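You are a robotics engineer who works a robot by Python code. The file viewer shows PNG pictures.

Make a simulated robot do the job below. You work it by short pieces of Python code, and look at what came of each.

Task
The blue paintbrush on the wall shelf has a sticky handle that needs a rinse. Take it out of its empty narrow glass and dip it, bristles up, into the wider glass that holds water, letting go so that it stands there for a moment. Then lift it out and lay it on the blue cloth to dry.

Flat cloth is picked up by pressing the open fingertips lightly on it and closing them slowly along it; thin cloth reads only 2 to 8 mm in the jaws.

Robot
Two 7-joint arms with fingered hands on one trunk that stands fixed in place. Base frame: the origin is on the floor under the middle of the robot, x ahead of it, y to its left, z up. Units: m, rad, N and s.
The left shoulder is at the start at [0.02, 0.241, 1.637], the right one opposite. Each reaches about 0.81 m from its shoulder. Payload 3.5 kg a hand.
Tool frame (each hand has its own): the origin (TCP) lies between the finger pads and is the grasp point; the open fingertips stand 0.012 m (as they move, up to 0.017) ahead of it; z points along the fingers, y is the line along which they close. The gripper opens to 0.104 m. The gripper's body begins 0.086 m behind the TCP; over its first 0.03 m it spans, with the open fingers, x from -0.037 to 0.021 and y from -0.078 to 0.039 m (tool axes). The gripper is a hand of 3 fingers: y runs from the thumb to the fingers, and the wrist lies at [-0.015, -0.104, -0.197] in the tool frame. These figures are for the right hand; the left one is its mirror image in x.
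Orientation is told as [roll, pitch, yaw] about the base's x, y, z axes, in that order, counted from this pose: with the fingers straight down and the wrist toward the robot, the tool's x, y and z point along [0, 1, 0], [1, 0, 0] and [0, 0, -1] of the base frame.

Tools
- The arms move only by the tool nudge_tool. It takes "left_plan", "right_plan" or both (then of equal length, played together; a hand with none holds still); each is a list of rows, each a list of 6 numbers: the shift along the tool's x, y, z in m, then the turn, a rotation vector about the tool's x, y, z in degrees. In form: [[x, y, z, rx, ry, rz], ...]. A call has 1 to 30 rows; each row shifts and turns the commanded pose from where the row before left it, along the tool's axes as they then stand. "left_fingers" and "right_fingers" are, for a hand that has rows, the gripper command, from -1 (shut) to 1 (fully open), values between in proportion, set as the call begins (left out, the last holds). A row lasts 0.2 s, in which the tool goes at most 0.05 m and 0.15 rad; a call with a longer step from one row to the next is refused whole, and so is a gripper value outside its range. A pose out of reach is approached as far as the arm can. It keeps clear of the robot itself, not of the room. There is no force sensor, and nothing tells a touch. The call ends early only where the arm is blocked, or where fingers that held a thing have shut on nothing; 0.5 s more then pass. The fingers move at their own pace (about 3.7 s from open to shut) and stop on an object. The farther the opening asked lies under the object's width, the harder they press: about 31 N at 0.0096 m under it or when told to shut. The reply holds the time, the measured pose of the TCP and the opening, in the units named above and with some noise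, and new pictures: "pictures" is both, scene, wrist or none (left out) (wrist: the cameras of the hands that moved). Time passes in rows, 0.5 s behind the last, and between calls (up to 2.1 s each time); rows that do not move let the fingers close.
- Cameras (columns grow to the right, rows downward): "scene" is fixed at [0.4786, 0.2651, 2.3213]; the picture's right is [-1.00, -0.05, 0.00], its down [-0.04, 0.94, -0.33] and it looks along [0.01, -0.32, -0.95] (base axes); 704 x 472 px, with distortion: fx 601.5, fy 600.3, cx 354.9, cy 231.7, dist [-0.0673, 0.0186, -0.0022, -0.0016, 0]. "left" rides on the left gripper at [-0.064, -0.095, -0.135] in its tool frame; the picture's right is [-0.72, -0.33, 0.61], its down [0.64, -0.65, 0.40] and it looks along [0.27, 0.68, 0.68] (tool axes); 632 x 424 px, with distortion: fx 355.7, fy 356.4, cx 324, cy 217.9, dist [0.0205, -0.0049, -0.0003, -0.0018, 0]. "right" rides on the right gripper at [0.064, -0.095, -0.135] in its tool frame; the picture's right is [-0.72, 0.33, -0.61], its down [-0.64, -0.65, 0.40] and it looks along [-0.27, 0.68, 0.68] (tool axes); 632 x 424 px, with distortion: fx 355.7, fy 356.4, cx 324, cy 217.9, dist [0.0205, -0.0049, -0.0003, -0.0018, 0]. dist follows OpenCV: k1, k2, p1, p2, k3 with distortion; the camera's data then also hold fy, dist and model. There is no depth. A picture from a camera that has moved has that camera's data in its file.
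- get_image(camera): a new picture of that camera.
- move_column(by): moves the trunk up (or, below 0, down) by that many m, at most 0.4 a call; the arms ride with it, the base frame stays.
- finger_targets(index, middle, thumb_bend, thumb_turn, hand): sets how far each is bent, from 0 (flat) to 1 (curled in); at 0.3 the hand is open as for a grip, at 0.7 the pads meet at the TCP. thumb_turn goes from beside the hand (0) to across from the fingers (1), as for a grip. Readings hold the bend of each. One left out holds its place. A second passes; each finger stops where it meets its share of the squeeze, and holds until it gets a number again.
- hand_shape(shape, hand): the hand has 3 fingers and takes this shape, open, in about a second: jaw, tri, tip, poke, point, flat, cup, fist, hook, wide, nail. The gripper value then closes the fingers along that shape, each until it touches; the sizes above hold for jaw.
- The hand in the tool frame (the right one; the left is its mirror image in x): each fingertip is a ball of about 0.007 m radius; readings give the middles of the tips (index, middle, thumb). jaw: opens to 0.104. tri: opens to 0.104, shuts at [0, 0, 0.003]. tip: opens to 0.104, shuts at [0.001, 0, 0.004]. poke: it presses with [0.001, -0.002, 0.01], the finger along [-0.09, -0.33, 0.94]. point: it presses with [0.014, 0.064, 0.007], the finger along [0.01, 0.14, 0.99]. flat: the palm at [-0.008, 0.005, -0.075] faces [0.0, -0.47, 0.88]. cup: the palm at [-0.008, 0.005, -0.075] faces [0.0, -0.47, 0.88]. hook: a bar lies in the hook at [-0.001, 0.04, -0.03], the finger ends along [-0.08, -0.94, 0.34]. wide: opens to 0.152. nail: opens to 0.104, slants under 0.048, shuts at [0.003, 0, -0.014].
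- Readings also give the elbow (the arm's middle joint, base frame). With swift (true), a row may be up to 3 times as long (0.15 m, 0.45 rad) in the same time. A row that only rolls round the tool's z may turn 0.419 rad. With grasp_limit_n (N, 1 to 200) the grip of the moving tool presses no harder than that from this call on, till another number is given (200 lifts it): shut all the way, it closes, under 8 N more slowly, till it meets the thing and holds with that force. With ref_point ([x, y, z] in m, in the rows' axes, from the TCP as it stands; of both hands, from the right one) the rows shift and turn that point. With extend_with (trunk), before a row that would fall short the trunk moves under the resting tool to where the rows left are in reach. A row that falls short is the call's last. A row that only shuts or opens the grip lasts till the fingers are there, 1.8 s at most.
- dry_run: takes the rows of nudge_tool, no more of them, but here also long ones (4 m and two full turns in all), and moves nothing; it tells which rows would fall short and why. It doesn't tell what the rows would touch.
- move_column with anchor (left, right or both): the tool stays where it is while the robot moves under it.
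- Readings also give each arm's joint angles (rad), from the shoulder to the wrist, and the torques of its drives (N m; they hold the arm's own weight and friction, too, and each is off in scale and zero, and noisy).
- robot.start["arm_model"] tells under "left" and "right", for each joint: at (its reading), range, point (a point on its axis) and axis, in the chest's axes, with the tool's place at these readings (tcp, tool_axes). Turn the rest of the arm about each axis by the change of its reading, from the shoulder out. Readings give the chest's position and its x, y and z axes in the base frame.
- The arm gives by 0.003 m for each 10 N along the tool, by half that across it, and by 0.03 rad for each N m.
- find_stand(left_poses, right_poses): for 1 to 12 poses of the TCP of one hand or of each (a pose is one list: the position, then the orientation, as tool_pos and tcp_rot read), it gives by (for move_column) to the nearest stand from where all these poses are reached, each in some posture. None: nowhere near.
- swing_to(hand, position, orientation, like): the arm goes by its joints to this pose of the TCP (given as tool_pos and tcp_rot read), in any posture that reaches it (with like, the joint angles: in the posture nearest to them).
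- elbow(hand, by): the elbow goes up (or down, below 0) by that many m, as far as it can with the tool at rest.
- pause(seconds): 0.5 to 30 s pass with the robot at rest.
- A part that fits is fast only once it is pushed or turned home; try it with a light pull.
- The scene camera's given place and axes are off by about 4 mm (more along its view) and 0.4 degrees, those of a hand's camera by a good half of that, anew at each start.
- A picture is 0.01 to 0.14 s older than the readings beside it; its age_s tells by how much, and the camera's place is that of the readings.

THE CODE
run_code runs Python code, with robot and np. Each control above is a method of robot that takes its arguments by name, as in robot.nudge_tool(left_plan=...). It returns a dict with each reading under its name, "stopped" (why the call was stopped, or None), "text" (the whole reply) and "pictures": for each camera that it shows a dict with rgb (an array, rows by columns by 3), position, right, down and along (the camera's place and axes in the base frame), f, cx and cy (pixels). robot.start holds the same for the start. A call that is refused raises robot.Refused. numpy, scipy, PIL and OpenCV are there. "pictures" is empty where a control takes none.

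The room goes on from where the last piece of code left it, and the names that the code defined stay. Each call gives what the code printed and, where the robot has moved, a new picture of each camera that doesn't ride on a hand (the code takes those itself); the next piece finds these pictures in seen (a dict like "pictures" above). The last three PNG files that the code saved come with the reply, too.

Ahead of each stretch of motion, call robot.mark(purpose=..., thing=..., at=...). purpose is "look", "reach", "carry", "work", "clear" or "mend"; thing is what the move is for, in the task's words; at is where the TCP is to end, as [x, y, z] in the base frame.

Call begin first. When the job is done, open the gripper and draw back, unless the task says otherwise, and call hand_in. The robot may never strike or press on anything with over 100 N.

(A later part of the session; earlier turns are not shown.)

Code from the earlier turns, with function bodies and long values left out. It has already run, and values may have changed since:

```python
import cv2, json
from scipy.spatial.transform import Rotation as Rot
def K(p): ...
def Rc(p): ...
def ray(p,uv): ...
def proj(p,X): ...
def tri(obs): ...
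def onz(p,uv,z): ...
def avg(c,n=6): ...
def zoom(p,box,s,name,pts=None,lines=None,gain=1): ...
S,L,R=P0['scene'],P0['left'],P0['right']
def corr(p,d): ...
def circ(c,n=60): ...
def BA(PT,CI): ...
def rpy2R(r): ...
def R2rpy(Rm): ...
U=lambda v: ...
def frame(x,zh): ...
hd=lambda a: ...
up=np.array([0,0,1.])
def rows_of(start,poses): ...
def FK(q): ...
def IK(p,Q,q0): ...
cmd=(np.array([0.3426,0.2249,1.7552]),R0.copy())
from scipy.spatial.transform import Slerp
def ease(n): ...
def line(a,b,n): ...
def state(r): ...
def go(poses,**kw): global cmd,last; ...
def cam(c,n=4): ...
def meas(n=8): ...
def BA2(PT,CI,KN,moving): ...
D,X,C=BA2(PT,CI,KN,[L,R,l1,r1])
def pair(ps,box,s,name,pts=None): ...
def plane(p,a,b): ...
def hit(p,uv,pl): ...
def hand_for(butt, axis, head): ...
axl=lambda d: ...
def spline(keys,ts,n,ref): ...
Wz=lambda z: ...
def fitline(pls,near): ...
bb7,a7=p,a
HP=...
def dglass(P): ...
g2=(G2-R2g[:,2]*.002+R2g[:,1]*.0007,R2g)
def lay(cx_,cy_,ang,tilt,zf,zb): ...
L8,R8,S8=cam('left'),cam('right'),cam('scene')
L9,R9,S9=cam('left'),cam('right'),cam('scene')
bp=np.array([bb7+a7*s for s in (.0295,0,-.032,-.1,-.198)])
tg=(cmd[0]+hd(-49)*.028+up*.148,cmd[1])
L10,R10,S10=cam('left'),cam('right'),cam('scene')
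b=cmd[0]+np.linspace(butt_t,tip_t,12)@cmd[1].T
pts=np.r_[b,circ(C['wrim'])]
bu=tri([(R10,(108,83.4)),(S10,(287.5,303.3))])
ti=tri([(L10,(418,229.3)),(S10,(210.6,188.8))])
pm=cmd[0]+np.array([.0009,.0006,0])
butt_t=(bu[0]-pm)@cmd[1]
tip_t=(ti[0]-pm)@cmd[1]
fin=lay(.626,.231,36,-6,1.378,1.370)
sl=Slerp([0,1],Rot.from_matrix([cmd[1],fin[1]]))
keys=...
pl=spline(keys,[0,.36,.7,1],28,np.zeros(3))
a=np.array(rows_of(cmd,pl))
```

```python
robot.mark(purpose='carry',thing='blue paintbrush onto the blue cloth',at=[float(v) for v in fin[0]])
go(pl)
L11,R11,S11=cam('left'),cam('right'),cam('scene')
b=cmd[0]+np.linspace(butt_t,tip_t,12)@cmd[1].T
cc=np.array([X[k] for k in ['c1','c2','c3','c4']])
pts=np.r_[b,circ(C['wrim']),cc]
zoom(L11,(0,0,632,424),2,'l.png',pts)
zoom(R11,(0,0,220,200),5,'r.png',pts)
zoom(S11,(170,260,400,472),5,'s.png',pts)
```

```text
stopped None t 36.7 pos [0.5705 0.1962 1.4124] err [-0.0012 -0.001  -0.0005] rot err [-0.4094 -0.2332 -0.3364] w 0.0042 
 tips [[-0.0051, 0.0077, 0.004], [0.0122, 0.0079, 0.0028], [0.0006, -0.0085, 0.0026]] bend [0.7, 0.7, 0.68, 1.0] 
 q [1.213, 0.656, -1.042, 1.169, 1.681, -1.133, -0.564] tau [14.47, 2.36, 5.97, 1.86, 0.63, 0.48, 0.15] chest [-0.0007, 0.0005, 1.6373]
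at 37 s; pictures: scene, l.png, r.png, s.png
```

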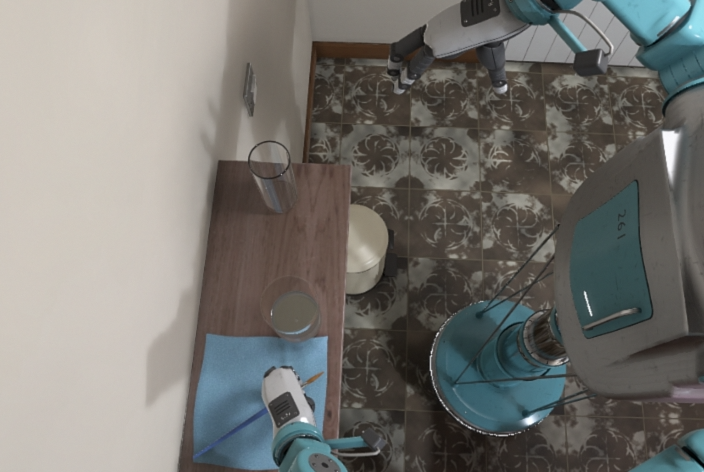

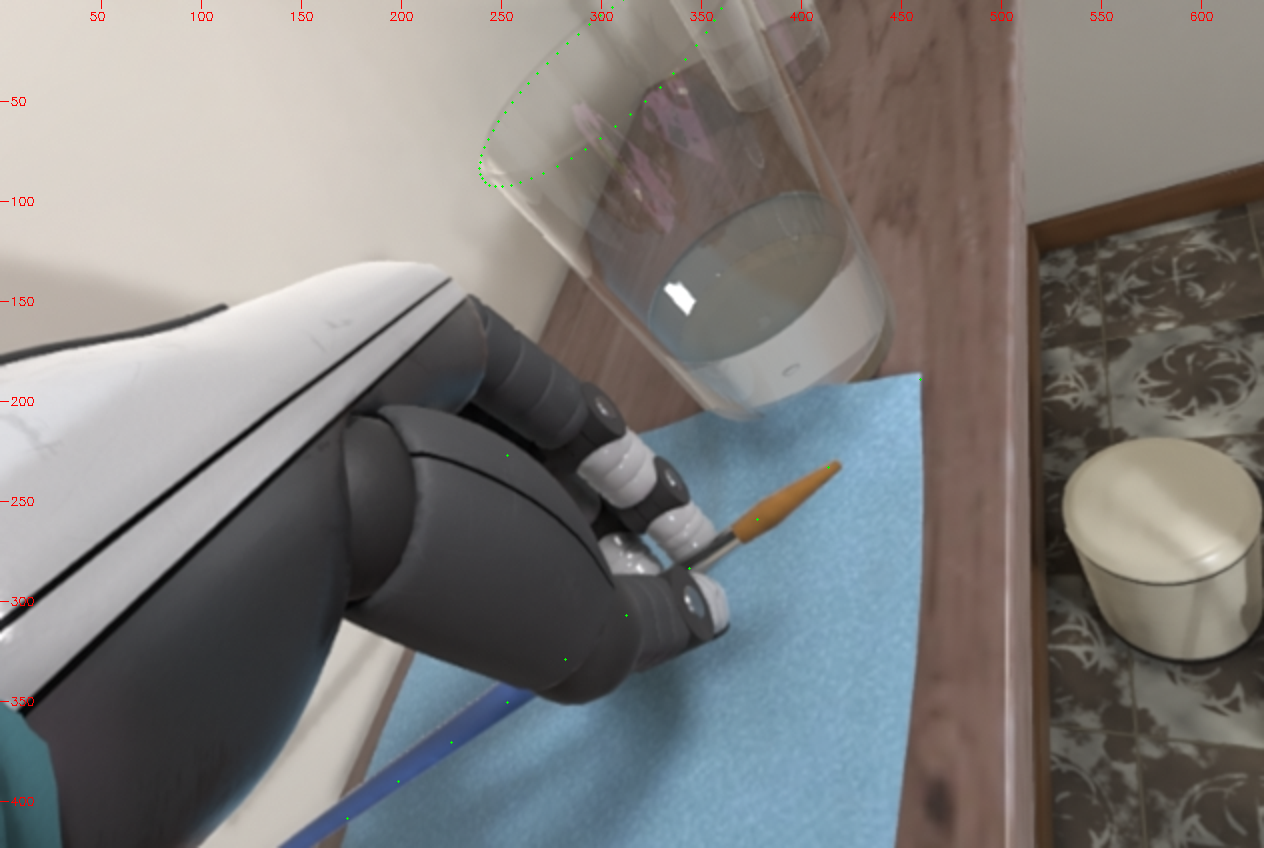

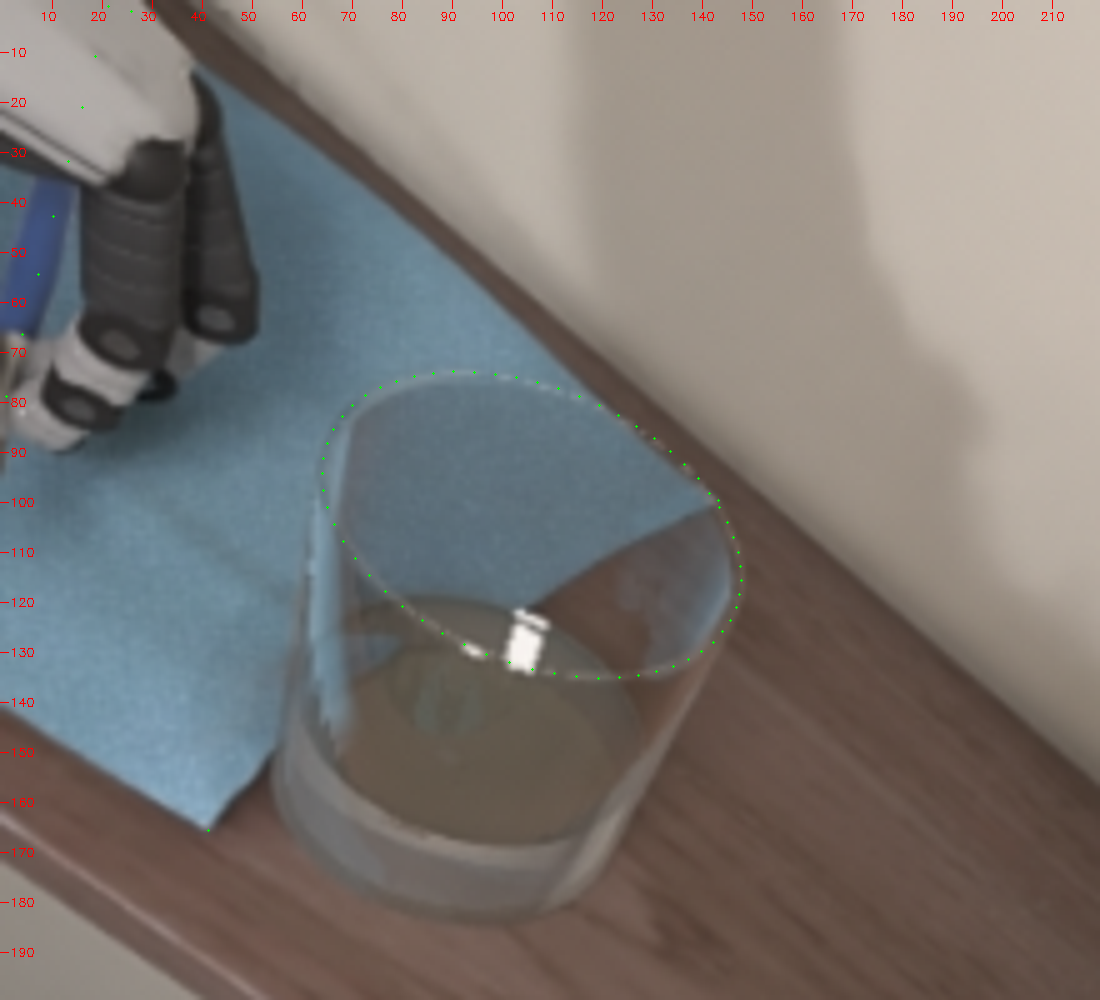

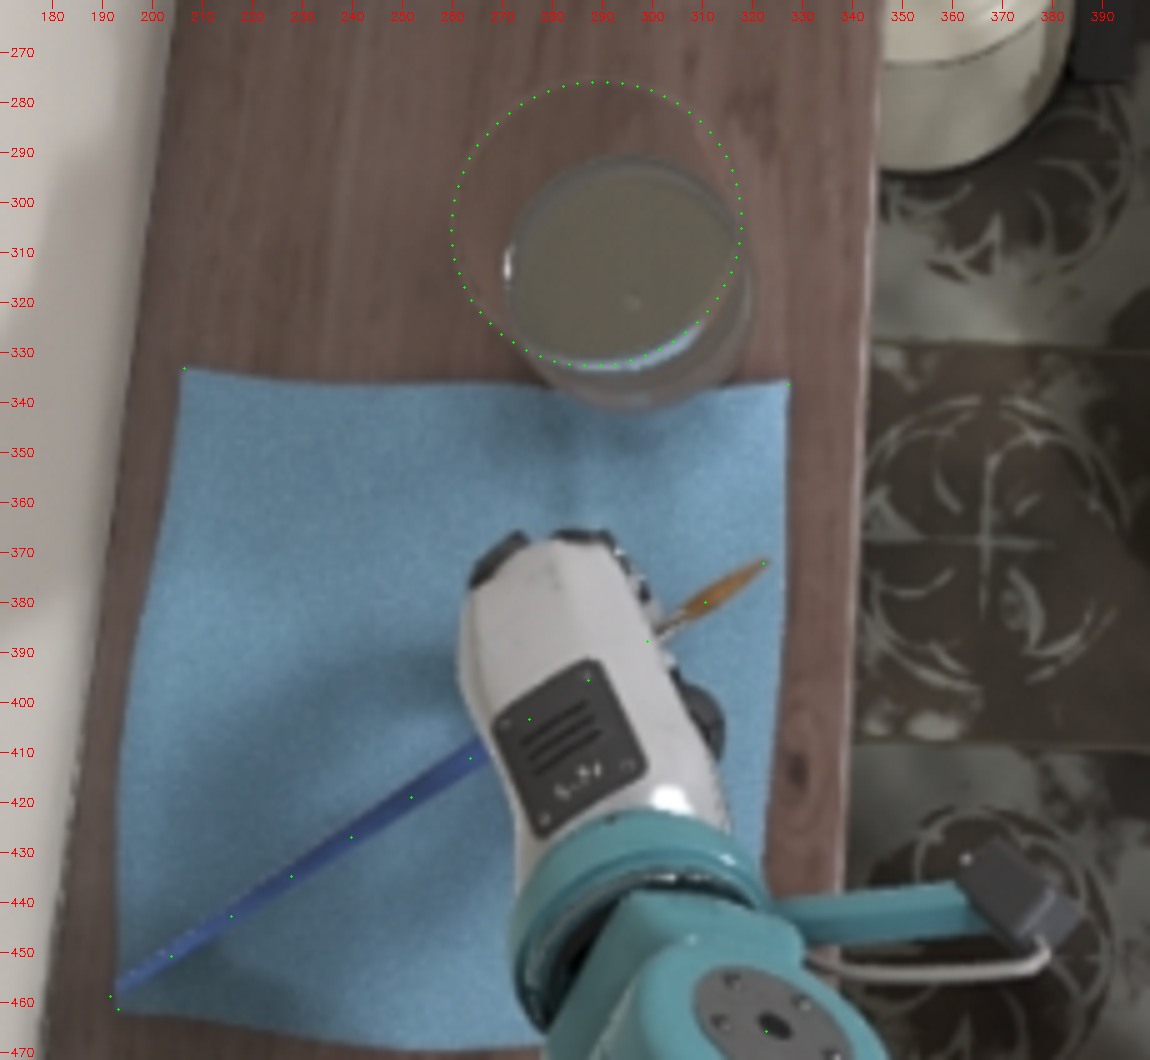

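```python
Lc=corr(L,D['left'])
def dark(p,uv,r):
    g=cv2.GaussianBlur(p['rgb'].astype(float).mean(2),(0,0),r/4);x,y=int(uv[0]),int(uv[1]);s=g[y-r:y+r+1,x-r:x+r+1]
    w=np.clip((s.min()+np.median(s))/2-s,0,None);yy,xx=np.mgrid[y-r:y+r+1,x-r:x+r+1];return ((w*xx).sum()/w.sum(),(w*yy).sum()/w.sum())
ob=[(L11,dark(L11,(468,400),12)),(S11,dark(S11,(329,413),5)),(Lc,dark(Lc,(442,265),5))]
print([o[1] for o in ob],tri(ob),tri([ob[0],ob[2]]))
print(tri([(L11,(460,186.3)),(S11,(327.3,335.6)),(R11,(41,165.3)),(Lc,(502.3,210.6))]))
# cloth's near edge: intersect the close view with the scene/first views
for uv in [(461.5,240),(459,300),(454,360),(448.5,420)]:
    print([ (z,proj(Lc,onz(L11,uv,z))[0].round(1)) for z in (1.36,1.365,1.37)])
plL=plane(L11,(419,232),(147,421))
print('butt',hit(S11,(192.8,457.6),plL),'tip',tri([(L11,(419,232)),(S11,(323,371.8))]),b[0],b[-1])
zoom(Lc,(400,195,520,300),9,'l.png',np.array([onz(L11,uv,z) for uv in [(461.5,240),(459,300),(454,360),(448.5,420)] for z in (1.36,1.365,1.37)]))
```

```text
[(np.float64(468.62533941132386), np.float64(402.03717805439544)), (np.float64(328.72999781472504), np.float64(413.82436549494423)), (np.float64(442.0707561018558), np.float64(265.01830280364106))] (array([0.5227, 0.2278, 1.362 ]), [array([-1.1,  0.3]), array([0.3, 0.3]), array([ 0.3, -0.2])]) (array([0.5213, 0.228 , 1.3646]), [array([0.1, 0.1]), array([-0., -0.])])
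(array([0.5317, 0.1075, 1.3686]), [array([-0.1,  0.2]), array([0.2, 0.3]), array([ 0.1, -0. ]), array([ 0.2, -0.3])])
[(1.36, array([485.5, 227. ])), (1.365, array([483.5, 227.8])), (1.37, array([481.5, 228.6]))]
[(1.36, array([465.7, 242.6])), (1.365, array([464.1, 243. ])), (1.37, array([462.6, 243.5]))]
[(1.36, array([449.3, 254.6])), (1.365, array([448.1, 254.8])), (1.37, array([446.8, 255.1]))]
[(1.36, array([435.6, 264.4])), (1.365, array([434.7, 264.5])), (1.37, array([433.8, 264.5]))]
butt [0.7128 0.3002 1.4118] tip (array([0.5324, 0.1687, 1.4138]), [array([-0.9,  0.6]), array([ 0.3, -0.2])]) [0.7162 0.302  1.405 ] [0.534  0.1696 1.415 ]
at 37 s; pictures: l.png
```

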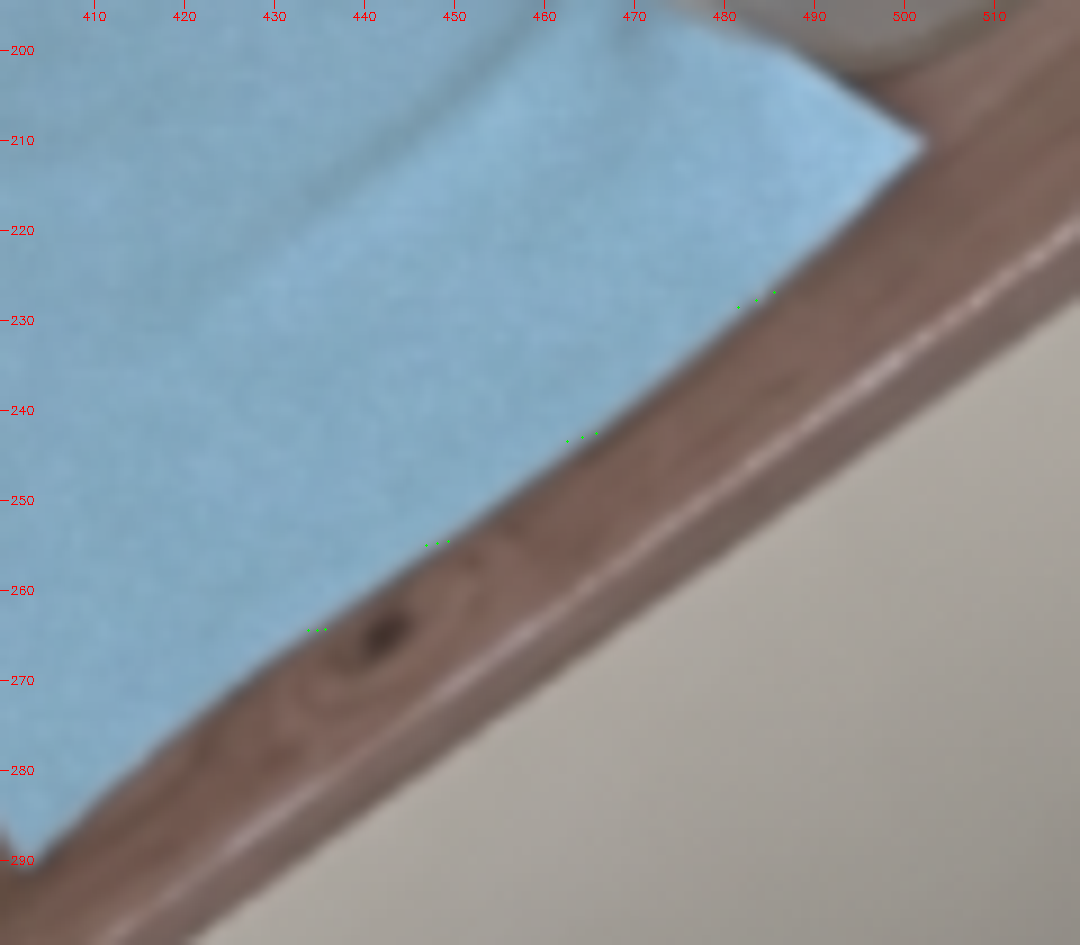

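```python
d=hd(36);Qf=Rot.from_rotvec(np.cross(up,d)*np.radians(2.0)).as_matrix()@fin[1]
fin2=(fin[0]+[.003,.001,-.0005],Qf)
print(fin2[0],fin2[0]+Qf@butt_t,fin2[0]+np.array(last['left_fingertips'])@Qf.T)
robot.mark(purpose='carry',thing='blue paintbrush onto the blue cloth',at=[float(v) for v in fin2[0]])
go(line(cmd,fin2,8))
L12,R12,S12=cam('left'),cam('right'),cam('scene')
zoom(L12,(0,0,632,424),2,'l.png')
zoom(S12,(170,260,400,472),5,'s.png')
```

```text
[0.5767 0.1942 1.3774] [0.7209 0.2988 1.3633] [[0.5769 0.1844 1.375 ]
 [0.591  0.1944 1.3736]
 [0.572  0.2009 1.3738]]
stopped None t 38.8 pos [0.577  0.1931 1.3777] err [ 0.0003 -0.0011  0.0003] rot err [ 0.0431  0.1561 -0.2406] w 0.0042 
 tips [[-0.0051, 0.0077, 0.004], [0.0122, 0.0079, 0.0028], [0.0006, -0.0085, 0.0026]] bend [0.7, 0.7, 0.68, 1.0] 
 q [1.169, 0.595, -1.035, 1.049, 1.691, -1.117, -0.651] tau [15.03, 1.37, 5.6, 1.79, 0.67, 0.36, 0.11] chest [-0.0008, 0.0005, 1.6373]
at 39 s; pictures: scene, l.png, s.png
```

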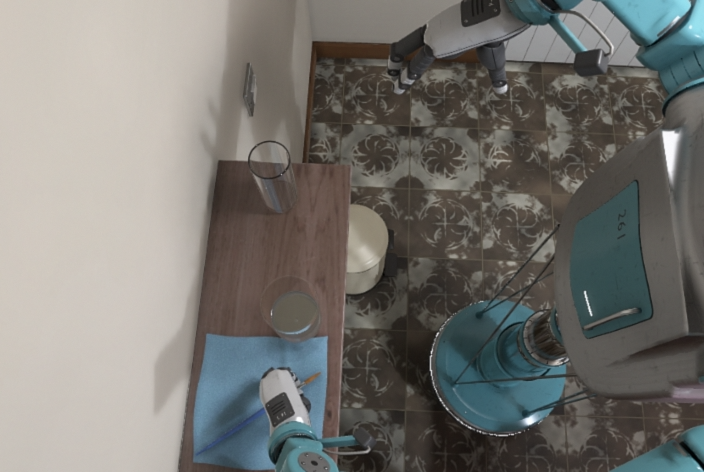

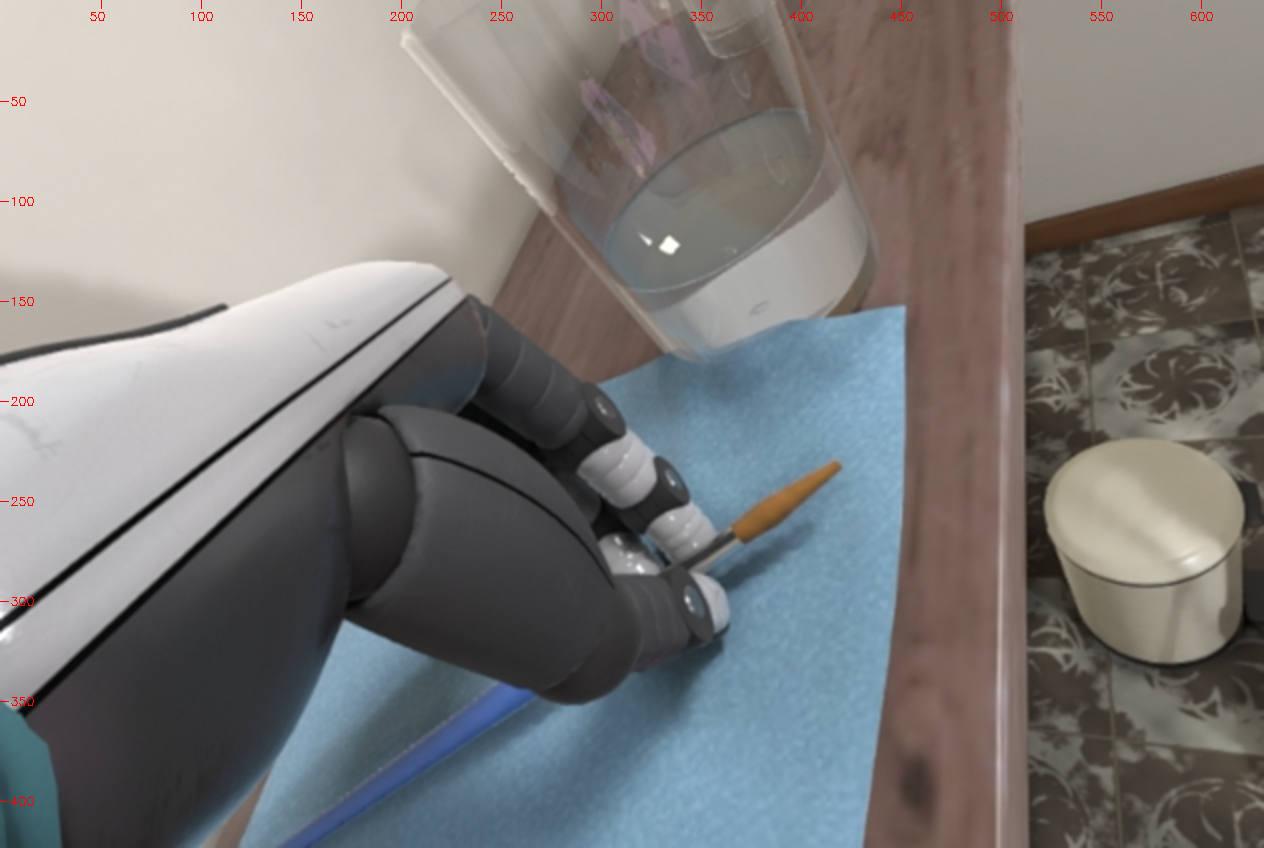

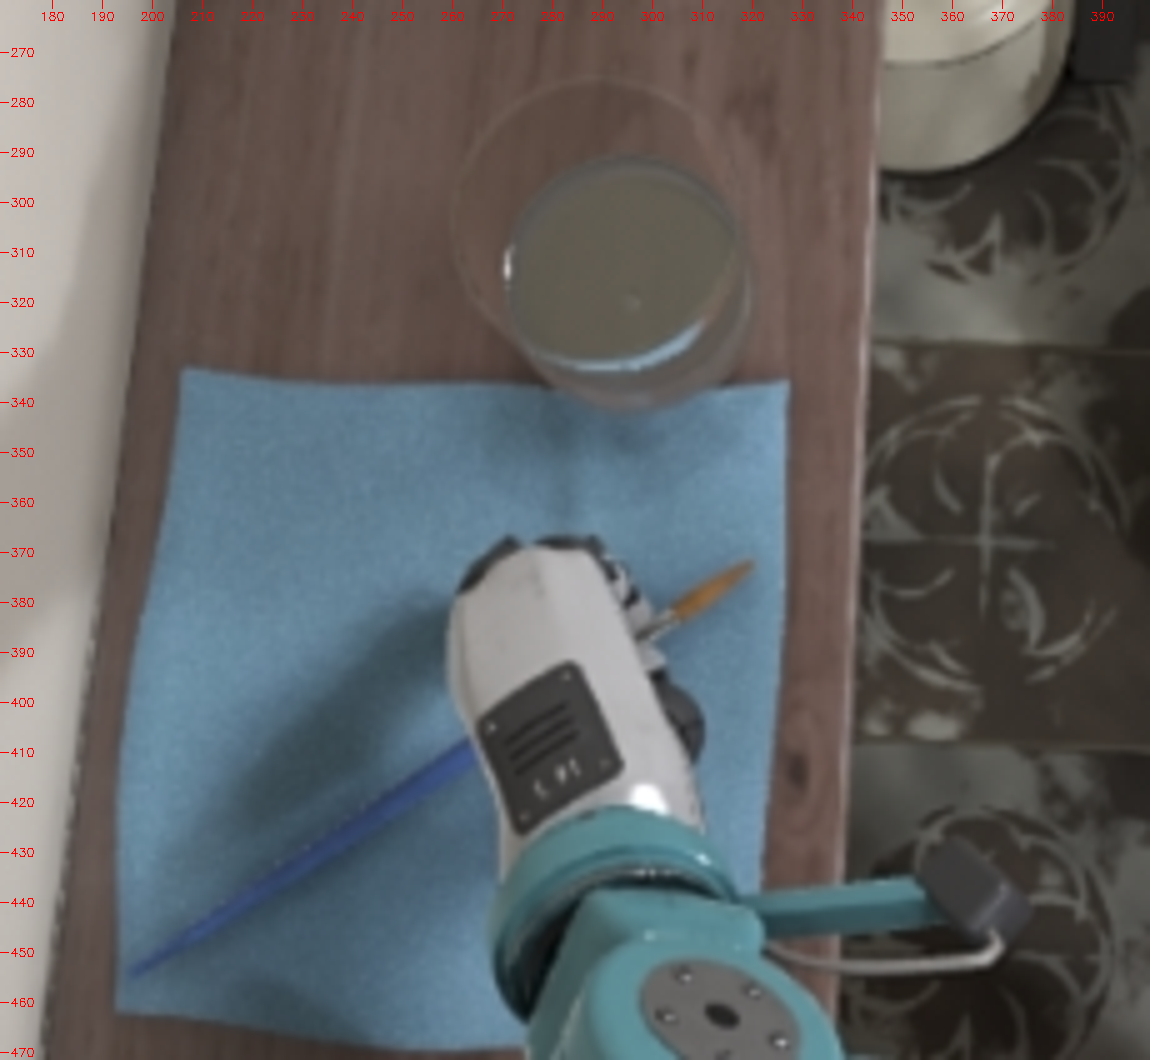

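```python
end=(np.array([.48,.25,1.56]),cmd[1])
robot.mark(purpose='clear',thing='blue paintbrush on the blue cloth',at=[float(v) for v in end[0]])
lowp=(cmd[0]-up*.0012,cmd[1])
go([lowp]*3,left_fingers=-0.6)
L13=cam('left');zoom(L13,(120,140,480,424),3,'l.png')
pl=spline([cmd,(cmd[0]+[0,.001,.03],cmd[1]),(cmd[0]+[-.03,.028,.10],cmd[1]),end],[0,.14,.52,1],14,np.zeros(3))
print(robot.dry_run(left_plan=rows_of(cmd,pl))['text'])
```

```text
stopped None t 39.9 pos [0.5771 0.1933 1.3764] err [ 0.0004 -0.0009  0.0002] rot err [ 0.0431  0.1561 -0.2406] w 0.0194 
 tips [[-0.0067, 0.0162, 0.0036], [0.0126, 0.0164, 0.0035], [0.0014, -0.0178, 0.0029]] bend [0.63, 0.63, 0.62, 1.0] 
 q [1.168, 0.593, -1.035, 1.045, 1.691, -1.115, -0.653] tau [14.97, 2.2, 5.55, 1.97, 0.71, 0.32, 0.18] chest [-0.0007, 0.0004, 1.6373]
every row is in reach
left fingertips at the last pose, as now bent (base frame): [[0.485, 0.232, 1.558], [0.5, 0.242, 1.557], [0.471, 0.264, 1.555]]
at 40 s; pictures: scene, l.png
```

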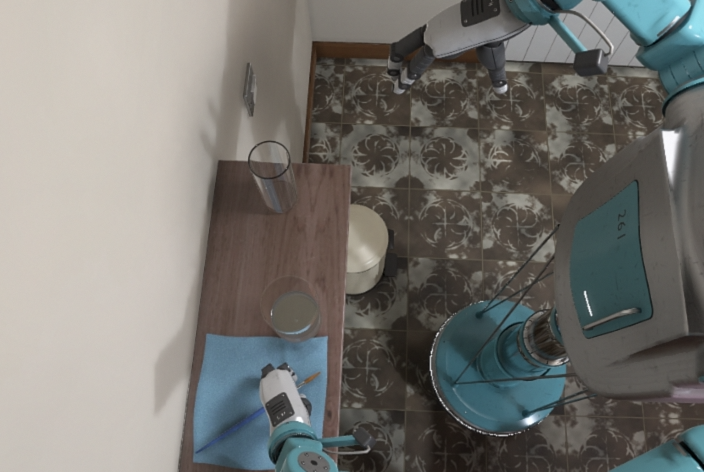

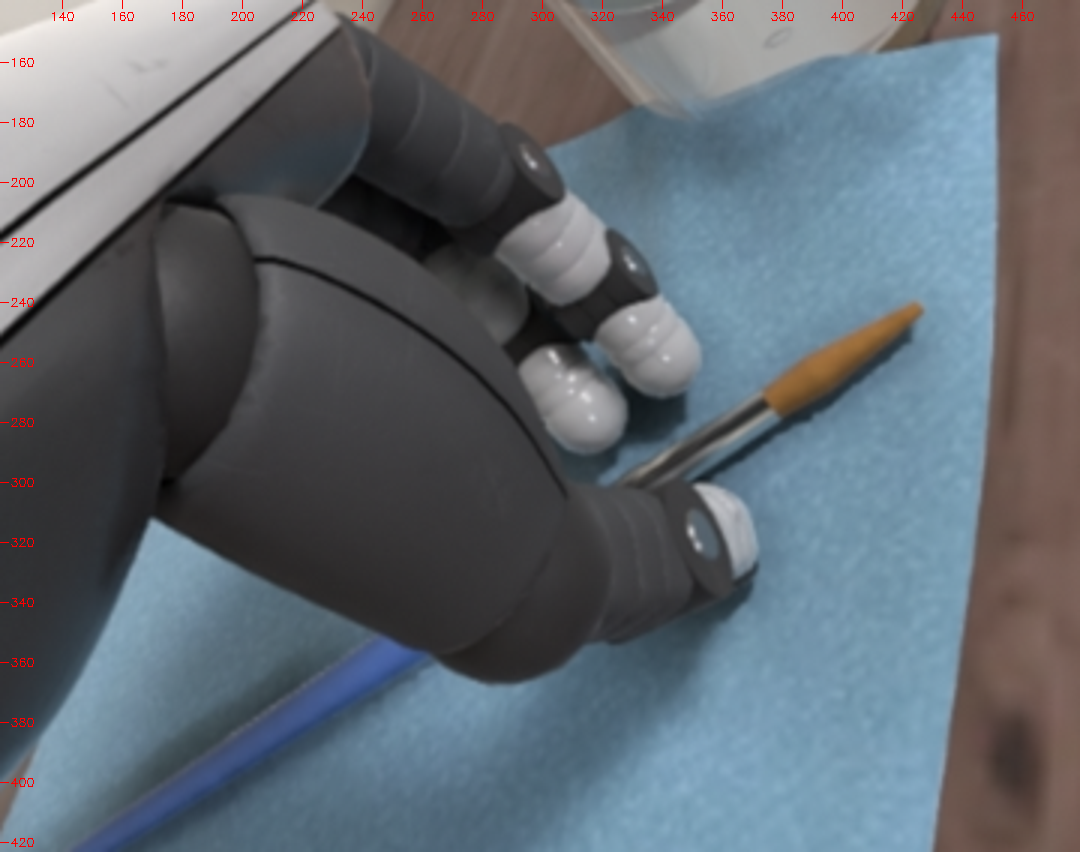

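```python
end=(np.array([.45,.25,1.56]),cmd[1])
pl=spline([cmd,(cmd[0]+[0,.001,.03],cmd[1]),(cmd[0]+[-.035,.032,.10],cmd[1]),end],[0,.13,.48,1],15,np.zeros(3))
robot.mark(purpose='clear',thing='blue paintbrush on the blue cloth',at=[float(v) for v in end[0]])
go(pl,left_fingers=1)
L14,R14,S14=cam('left'),cam('right'),cam('scene')
pts=np.r_[circ(C['wrim']),circ(C['nrim']),cc]
zoom(L14,(0,0,632,424),2,'l.png')
zoom(R14,(0,0,330,280),4,'r.png',pts)
zoom(S14,(170,120,400,472),3,'s.png',pts)
```

```text
stopped None t 43.4 pos [0.4515 0.2504 1.5598] err [ 0.0015  0.0004 -0.0002] rot err [ 0.0431  0.1561 -0.2406] w 0.1017 
 tips [[-0.0058, 0.0585, 0.0029], [0.0106, 0.0592, 0.004], [0.0001, -0.0591, 0.0016]] bend [0.31, 0.3, 0.33, 0.98] 
 q [1.353, 1.051, -0.923, 1.691, 1.866, -1.356, -0.25] tau [11.29, 2.43, 6.49, 0.4, 0.66, 0.45, 0.22] chest [-0.0004, 0.0003, 1.6379]
at 43 s; pictures: scene, l.png, r.png, s.png
```

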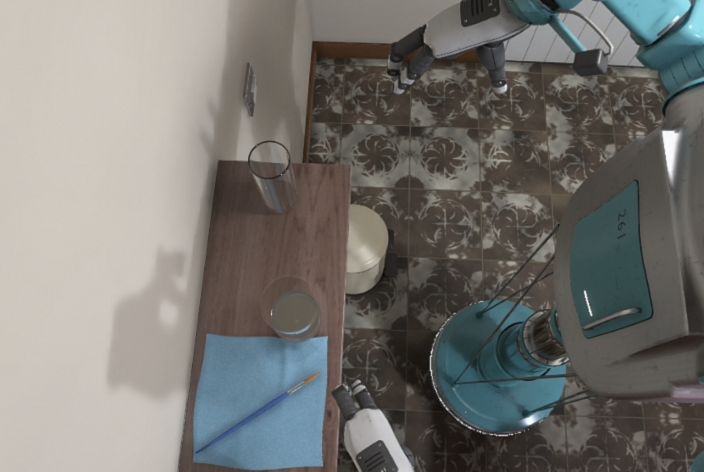

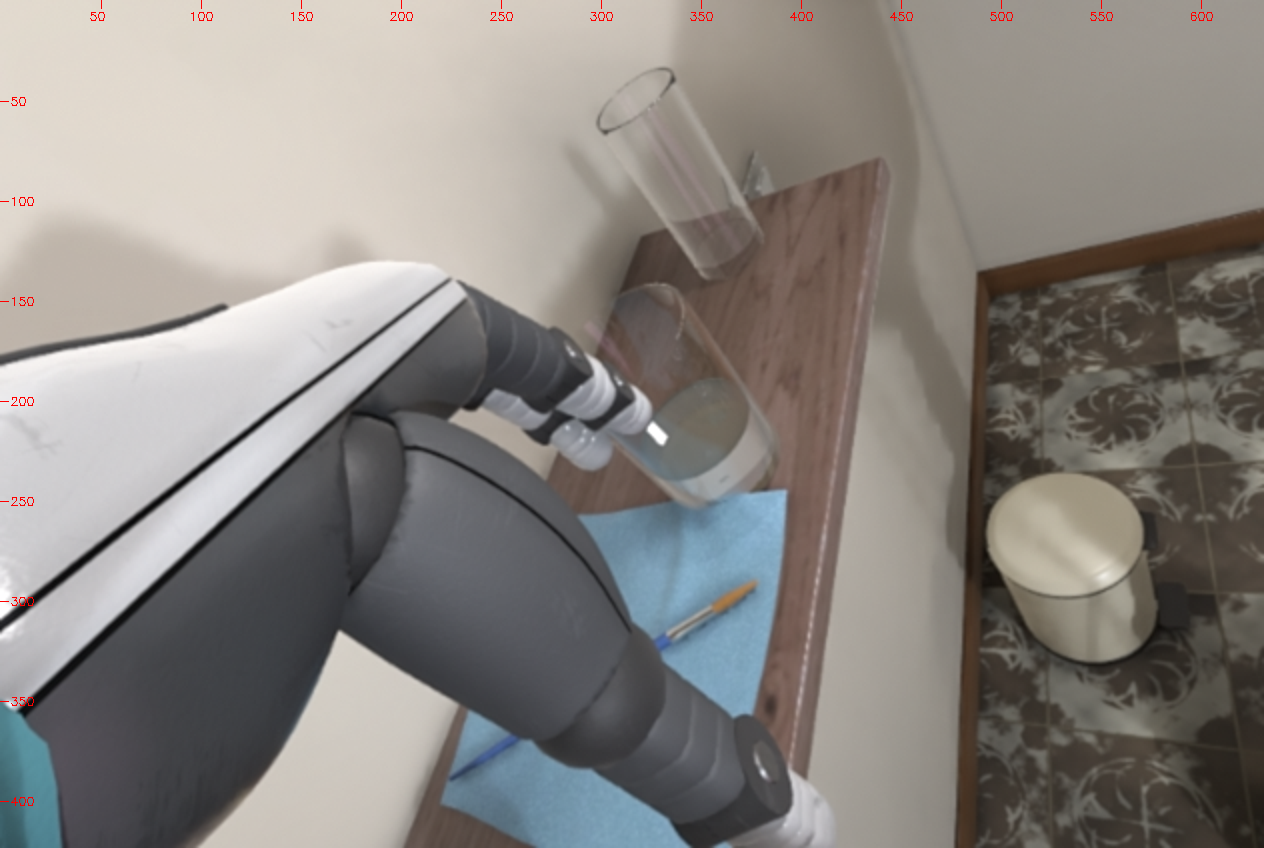

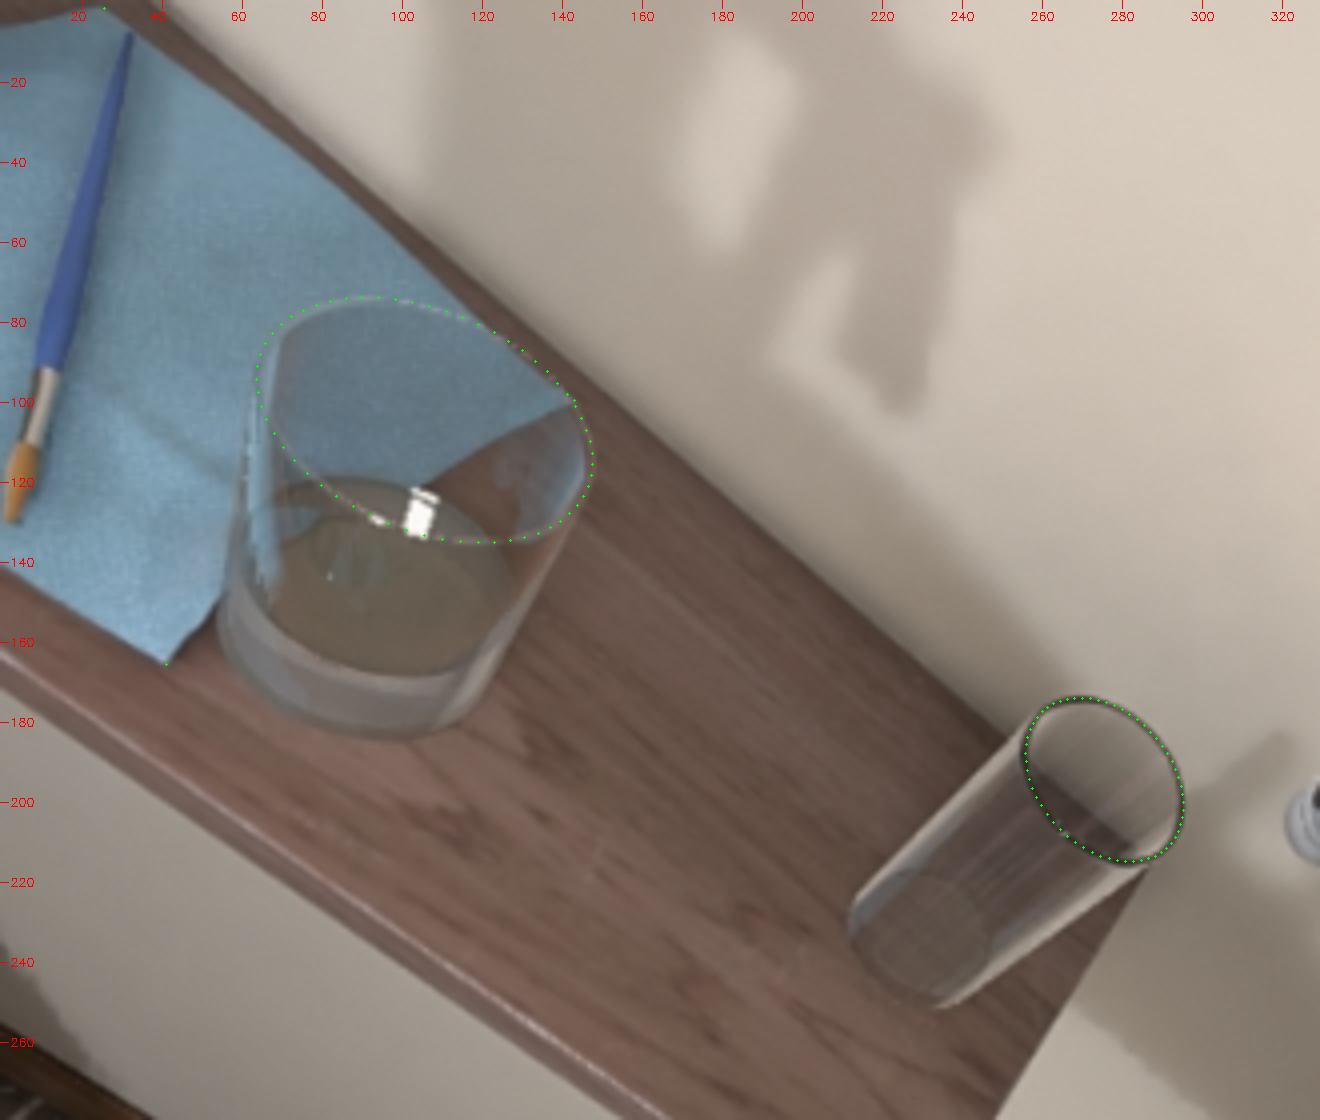

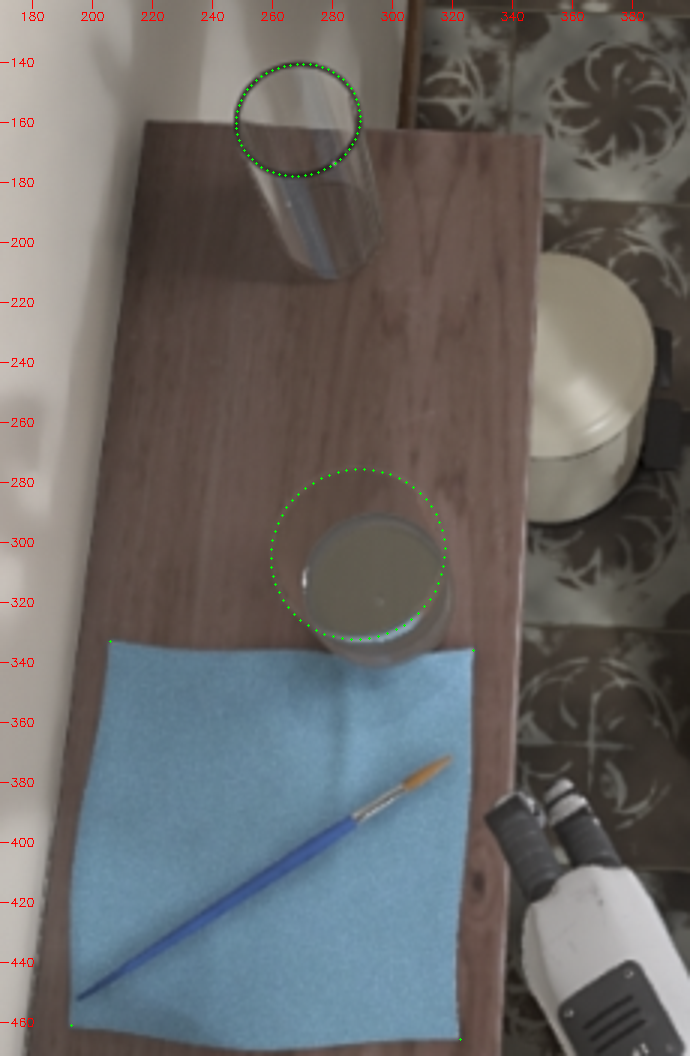

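Request:
hand_in()

```text
Handed in.
```

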